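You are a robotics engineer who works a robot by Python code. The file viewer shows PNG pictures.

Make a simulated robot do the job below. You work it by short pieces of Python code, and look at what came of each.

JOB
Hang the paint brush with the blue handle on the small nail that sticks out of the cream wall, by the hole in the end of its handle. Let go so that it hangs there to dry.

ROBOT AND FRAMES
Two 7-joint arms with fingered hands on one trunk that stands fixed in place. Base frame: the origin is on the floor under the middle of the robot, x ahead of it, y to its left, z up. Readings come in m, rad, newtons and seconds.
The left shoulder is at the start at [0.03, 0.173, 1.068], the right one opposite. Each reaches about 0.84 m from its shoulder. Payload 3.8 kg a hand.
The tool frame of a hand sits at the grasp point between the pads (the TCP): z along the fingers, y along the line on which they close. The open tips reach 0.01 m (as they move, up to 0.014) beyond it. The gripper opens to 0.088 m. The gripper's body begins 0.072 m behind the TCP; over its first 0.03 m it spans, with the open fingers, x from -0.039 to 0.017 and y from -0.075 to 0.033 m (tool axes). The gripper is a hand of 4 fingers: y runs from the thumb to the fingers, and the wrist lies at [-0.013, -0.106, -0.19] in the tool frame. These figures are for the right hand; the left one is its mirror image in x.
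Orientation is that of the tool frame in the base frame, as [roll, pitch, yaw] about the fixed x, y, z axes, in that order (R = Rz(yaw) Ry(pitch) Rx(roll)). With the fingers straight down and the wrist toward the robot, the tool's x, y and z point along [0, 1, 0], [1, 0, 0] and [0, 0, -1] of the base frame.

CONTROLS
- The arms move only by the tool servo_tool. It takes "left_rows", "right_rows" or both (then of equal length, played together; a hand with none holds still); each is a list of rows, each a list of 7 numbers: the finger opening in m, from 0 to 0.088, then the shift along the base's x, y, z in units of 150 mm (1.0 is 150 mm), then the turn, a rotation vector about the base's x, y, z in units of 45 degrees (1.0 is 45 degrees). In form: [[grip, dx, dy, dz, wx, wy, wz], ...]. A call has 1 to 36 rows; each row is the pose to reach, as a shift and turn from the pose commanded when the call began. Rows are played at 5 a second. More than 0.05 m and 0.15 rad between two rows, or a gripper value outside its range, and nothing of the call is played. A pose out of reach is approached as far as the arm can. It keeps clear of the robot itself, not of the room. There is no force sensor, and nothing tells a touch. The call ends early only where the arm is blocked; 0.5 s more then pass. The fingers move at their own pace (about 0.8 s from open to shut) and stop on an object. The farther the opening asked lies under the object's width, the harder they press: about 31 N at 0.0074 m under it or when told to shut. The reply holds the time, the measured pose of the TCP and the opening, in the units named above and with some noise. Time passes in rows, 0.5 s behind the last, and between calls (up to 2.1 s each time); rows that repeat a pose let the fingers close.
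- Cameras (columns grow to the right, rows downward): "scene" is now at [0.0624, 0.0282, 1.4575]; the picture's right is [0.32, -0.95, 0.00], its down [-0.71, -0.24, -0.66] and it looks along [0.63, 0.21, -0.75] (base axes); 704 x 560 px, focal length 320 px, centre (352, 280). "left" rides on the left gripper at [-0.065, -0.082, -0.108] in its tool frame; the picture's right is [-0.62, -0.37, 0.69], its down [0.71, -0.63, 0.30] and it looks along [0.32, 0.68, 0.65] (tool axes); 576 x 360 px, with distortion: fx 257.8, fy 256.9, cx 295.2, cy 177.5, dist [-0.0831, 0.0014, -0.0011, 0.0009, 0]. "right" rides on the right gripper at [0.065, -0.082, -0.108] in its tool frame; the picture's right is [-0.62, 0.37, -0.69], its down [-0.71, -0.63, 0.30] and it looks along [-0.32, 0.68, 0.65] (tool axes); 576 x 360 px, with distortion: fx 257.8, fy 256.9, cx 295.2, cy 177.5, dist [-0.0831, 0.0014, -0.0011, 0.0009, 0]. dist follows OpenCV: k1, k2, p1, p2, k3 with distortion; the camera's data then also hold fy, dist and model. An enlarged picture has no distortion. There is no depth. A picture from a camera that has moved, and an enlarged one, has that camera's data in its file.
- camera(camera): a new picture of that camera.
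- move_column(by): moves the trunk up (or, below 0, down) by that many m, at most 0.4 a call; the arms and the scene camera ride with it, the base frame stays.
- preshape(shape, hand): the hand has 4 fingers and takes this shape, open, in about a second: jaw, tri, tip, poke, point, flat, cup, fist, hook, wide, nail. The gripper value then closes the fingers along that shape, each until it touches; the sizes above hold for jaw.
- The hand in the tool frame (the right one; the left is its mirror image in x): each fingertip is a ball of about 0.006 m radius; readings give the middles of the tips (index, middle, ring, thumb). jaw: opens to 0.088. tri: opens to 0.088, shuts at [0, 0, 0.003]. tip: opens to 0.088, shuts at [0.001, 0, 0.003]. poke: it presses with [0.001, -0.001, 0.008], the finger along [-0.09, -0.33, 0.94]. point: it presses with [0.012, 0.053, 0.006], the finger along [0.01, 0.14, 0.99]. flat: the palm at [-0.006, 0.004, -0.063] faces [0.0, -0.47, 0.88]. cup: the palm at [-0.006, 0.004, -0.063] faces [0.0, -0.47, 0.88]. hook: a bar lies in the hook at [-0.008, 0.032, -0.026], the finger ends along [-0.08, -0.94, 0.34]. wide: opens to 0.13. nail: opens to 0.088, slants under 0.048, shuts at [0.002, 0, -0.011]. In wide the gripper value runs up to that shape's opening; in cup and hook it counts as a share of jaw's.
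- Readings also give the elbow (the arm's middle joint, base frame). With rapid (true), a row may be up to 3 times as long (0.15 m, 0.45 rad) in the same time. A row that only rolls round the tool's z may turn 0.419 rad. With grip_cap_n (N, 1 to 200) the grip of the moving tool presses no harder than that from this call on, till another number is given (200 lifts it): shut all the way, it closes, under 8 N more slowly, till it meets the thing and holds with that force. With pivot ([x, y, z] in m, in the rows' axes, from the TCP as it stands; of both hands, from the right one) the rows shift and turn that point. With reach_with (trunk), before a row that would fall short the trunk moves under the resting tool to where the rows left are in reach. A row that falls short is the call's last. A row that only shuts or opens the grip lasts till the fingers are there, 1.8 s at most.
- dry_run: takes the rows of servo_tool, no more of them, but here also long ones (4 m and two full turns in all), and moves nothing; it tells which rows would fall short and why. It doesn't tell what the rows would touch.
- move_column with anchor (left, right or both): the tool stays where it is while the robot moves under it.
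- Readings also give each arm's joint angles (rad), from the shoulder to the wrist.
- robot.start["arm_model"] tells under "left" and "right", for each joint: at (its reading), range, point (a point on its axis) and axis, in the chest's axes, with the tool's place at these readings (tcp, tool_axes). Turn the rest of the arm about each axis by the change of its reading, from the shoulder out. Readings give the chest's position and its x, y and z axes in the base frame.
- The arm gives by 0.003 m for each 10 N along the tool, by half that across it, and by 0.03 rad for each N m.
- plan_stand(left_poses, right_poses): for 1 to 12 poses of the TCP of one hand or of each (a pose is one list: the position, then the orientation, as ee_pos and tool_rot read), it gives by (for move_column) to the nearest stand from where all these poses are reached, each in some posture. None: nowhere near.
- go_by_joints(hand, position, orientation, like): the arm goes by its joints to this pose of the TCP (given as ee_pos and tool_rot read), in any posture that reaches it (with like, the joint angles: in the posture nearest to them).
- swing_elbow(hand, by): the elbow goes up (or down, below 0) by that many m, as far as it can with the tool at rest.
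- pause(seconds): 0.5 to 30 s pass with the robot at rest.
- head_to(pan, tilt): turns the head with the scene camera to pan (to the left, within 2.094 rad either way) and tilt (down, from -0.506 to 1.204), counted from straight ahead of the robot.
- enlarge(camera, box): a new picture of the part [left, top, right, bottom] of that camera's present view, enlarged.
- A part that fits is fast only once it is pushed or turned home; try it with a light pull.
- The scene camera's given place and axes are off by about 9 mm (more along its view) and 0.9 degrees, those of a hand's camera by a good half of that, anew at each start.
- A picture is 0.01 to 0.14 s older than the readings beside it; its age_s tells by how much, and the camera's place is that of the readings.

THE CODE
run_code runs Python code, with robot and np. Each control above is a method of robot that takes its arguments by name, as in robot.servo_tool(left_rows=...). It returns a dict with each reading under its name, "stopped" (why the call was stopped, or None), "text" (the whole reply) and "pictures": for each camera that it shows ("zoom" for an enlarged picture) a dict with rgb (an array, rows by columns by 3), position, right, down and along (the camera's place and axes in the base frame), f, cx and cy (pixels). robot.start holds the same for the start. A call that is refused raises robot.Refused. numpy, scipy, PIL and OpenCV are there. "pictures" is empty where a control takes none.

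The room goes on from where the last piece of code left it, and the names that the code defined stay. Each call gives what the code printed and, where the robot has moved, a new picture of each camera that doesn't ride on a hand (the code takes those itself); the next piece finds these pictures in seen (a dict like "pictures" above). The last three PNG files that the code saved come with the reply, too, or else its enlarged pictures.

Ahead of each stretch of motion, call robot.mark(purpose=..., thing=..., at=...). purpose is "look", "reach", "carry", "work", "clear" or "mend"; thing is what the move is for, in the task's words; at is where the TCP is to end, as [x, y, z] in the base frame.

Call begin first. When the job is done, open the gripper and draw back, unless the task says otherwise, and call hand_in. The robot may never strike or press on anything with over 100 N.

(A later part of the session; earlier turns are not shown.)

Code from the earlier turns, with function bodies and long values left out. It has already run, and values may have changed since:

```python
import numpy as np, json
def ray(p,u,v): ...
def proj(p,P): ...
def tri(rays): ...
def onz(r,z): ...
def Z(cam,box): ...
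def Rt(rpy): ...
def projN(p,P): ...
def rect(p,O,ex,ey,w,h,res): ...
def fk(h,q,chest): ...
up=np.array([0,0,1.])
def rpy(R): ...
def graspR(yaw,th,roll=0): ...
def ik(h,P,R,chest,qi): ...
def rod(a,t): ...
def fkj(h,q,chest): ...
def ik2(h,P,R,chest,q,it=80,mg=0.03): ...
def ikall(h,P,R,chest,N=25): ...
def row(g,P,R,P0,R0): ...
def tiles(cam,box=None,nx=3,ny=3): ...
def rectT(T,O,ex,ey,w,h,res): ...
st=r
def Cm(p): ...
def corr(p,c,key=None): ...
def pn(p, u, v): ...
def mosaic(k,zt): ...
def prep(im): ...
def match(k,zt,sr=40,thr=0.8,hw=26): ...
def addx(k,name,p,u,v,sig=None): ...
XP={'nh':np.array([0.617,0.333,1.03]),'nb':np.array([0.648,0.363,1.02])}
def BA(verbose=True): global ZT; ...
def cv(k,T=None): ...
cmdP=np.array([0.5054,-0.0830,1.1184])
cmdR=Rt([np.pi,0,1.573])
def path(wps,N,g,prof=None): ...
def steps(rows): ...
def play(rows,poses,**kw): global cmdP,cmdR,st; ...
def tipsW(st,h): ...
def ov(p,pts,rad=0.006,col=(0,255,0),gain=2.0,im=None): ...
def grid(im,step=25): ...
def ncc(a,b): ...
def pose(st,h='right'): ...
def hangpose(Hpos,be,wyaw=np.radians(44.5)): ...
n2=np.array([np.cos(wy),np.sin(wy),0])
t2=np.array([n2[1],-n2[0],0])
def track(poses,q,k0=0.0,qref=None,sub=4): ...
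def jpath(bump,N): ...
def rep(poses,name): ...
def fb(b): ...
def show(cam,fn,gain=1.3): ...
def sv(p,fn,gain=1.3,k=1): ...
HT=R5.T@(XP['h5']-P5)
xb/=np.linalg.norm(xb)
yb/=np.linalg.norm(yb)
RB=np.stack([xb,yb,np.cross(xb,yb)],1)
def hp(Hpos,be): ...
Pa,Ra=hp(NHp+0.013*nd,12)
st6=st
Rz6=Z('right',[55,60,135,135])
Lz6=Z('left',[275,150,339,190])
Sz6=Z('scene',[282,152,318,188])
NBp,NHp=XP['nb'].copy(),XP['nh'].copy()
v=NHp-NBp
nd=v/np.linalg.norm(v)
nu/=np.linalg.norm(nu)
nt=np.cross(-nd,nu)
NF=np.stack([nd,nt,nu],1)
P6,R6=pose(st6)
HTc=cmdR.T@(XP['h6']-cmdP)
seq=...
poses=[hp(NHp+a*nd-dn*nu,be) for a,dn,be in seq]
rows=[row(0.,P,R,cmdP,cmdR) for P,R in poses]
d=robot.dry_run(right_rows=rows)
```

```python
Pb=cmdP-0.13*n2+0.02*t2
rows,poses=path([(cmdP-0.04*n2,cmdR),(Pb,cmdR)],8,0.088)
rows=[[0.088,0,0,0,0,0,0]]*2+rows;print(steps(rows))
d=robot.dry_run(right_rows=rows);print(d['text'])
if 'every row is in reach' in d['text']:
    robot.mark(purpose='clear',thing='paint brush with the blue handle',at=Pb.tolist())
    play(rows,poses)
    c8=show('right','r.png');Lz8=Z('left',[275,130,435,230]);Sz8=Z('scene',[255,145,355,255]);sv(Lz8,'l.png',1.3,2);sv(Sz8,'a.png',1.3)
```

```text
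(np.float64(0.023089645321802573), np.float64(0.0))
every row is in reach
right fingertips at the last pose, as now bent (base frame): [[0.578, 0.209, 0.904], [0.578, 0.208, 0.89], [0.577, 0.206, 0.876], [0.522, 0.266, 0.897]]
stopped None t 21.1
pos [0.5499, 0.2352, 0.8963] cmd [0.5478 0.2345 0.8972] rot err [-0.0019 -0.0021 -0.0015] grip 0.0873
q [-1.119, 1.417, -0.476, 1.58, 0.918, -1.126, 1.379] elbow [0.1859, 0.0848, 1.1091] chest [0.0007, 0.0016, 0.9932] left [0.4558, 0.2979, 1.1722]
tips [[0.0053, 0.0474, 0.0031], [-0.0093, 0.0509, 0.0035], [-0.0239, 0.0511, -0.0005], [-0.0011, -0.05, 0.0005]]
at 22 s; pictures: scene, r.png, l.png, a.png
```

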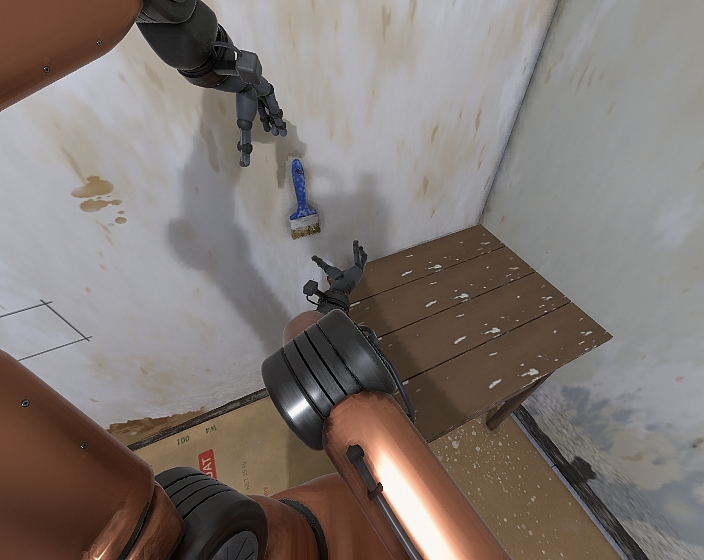

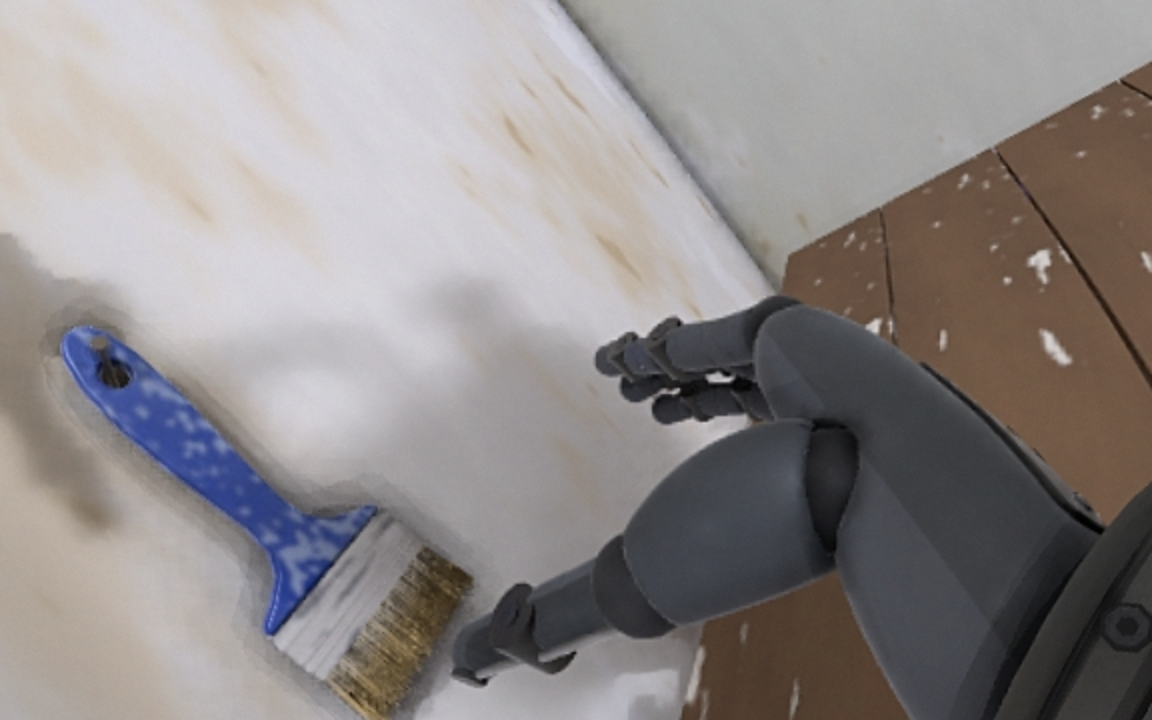

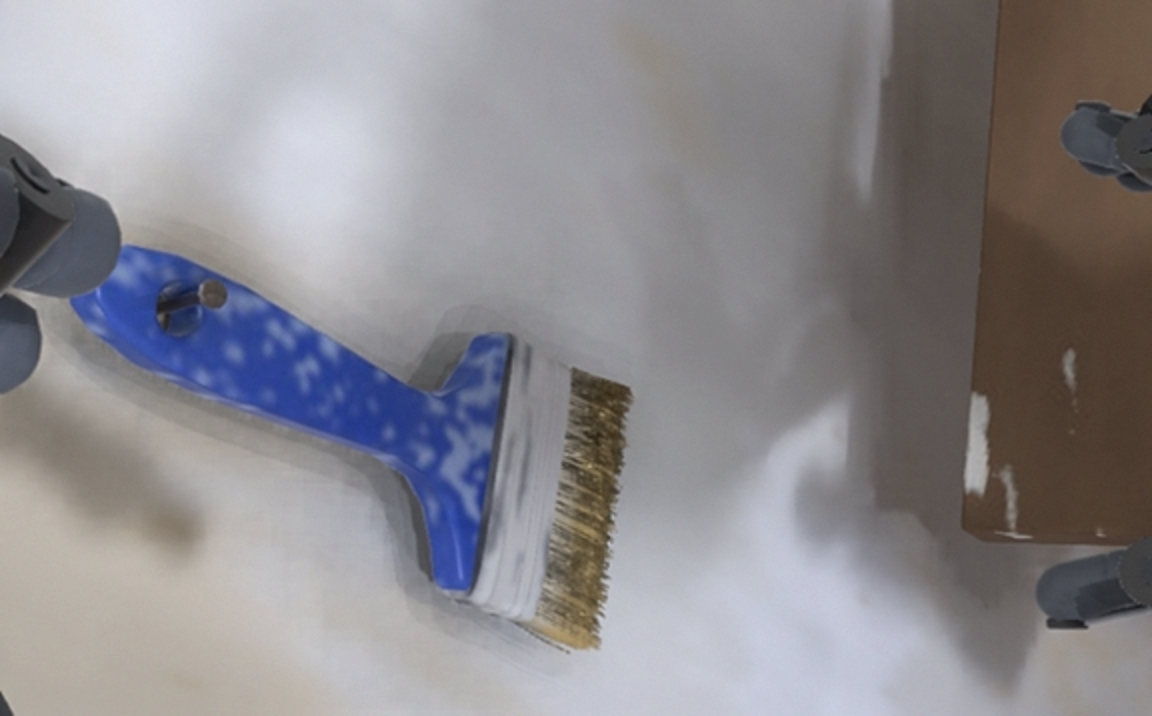

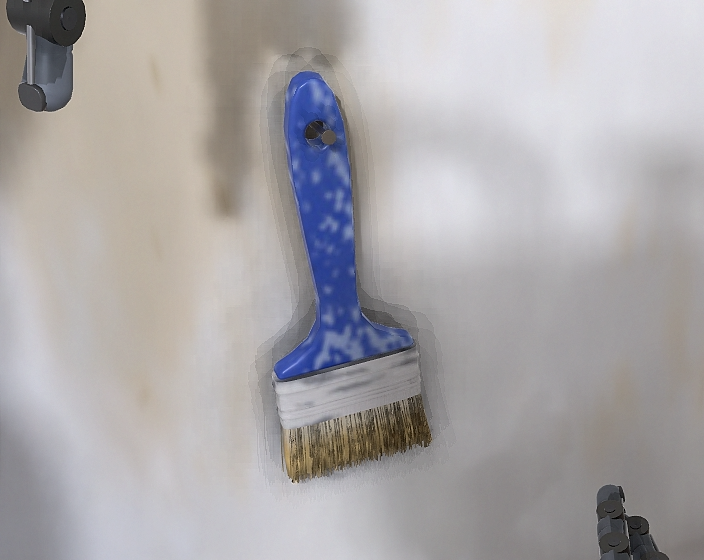

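```python
robot.pause(seconds=2)
Sz9=Z('scene',[255,145,355,255]);Rz9=Z('right',[20,150,100,220]);sv(Sz9,'a.png',1.3);sv(Rz9,'r.png',1.4,2)
def bm_(p):
    a=p['rgb'].astype(int);m=(a[...,2]-a[...,0]>45);ys,xs=np.nonzero(m);return xs.mean(),ys.mean(),m.sum()
print(bm_(Sz8),bm_(Sz9))
```

```text
(np.float64(323.30066149797284), np.float64(228.12120349953767), np.int64(14059)) (np.float64(325.73371500383996), np.float64(230.58954129721428), np.int64(14323))
at 24 s; pictures: scene, a.png, r.png
```

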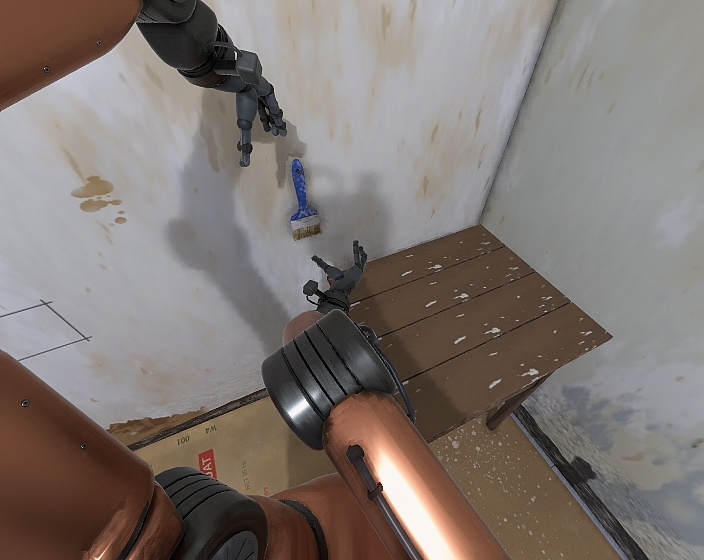

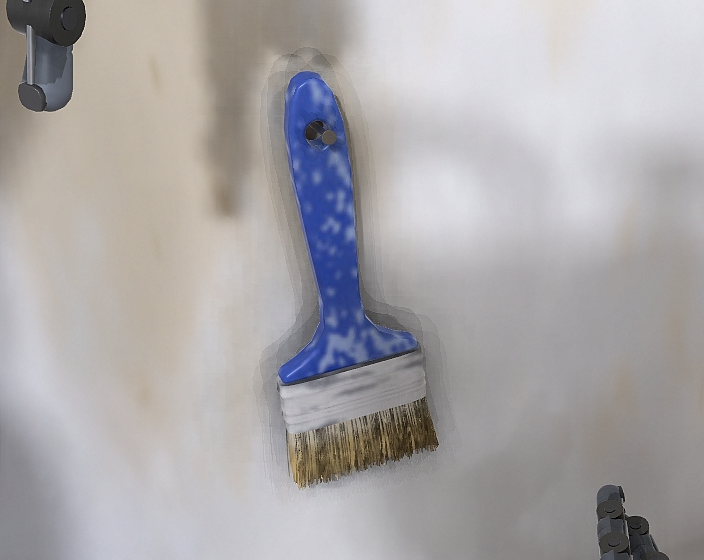

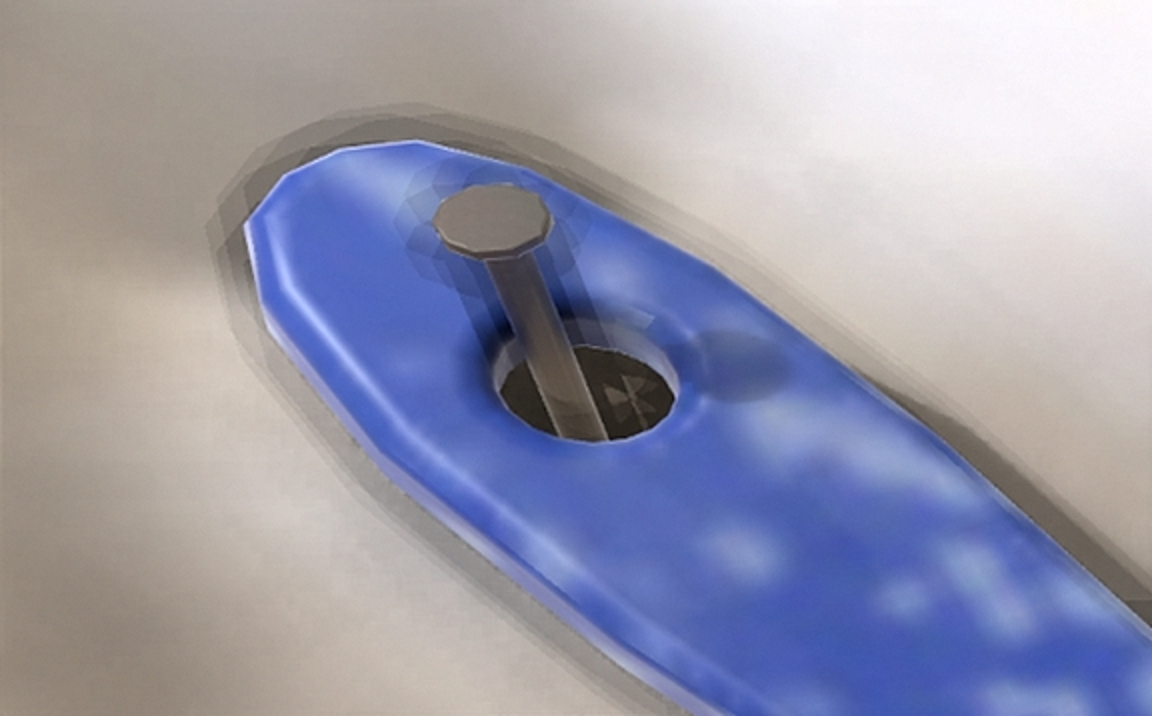

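```python
for dt in (3,0.7,0.5):
    robot.pause(seconds=dt);Sz9=Z('scene',[255,145,355,255]);print(bm_(Sz9))
sv(Sz9,'a.png',1.3)
```

```text
(np.float64(325.40777855641204), np.float64(230.30847932726), np.int64(14270))
(np.float64(325.4335806270997), np.float64(230.43645016797313), np.int64(14288))
(np.float64(325.44501958589814), np.float64(230.29099048684947), np.int64(14296))
at 28 s; pictures: scene, a.png
```

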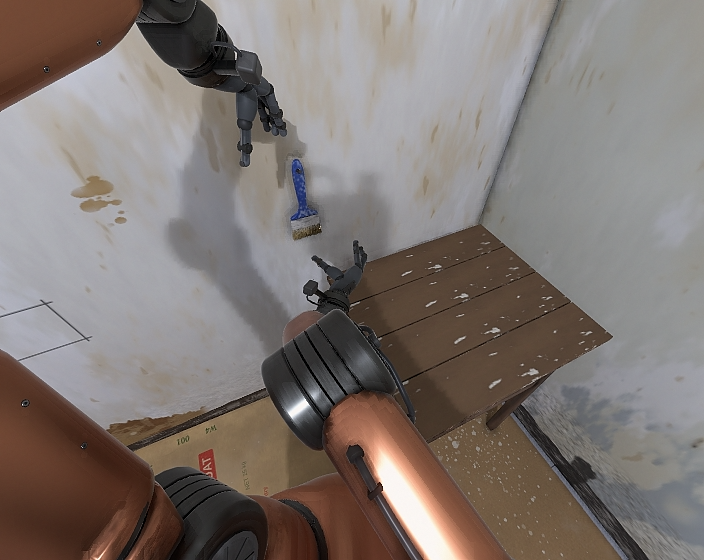

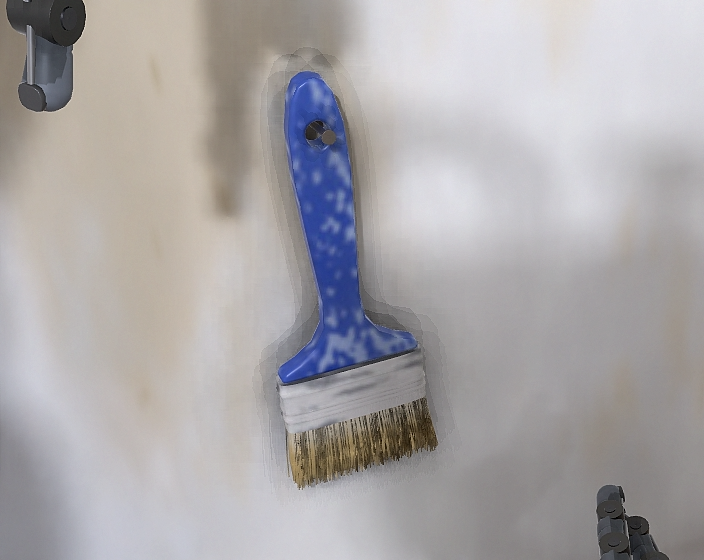

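Request:
hand_in()

```text
Handed in.
```

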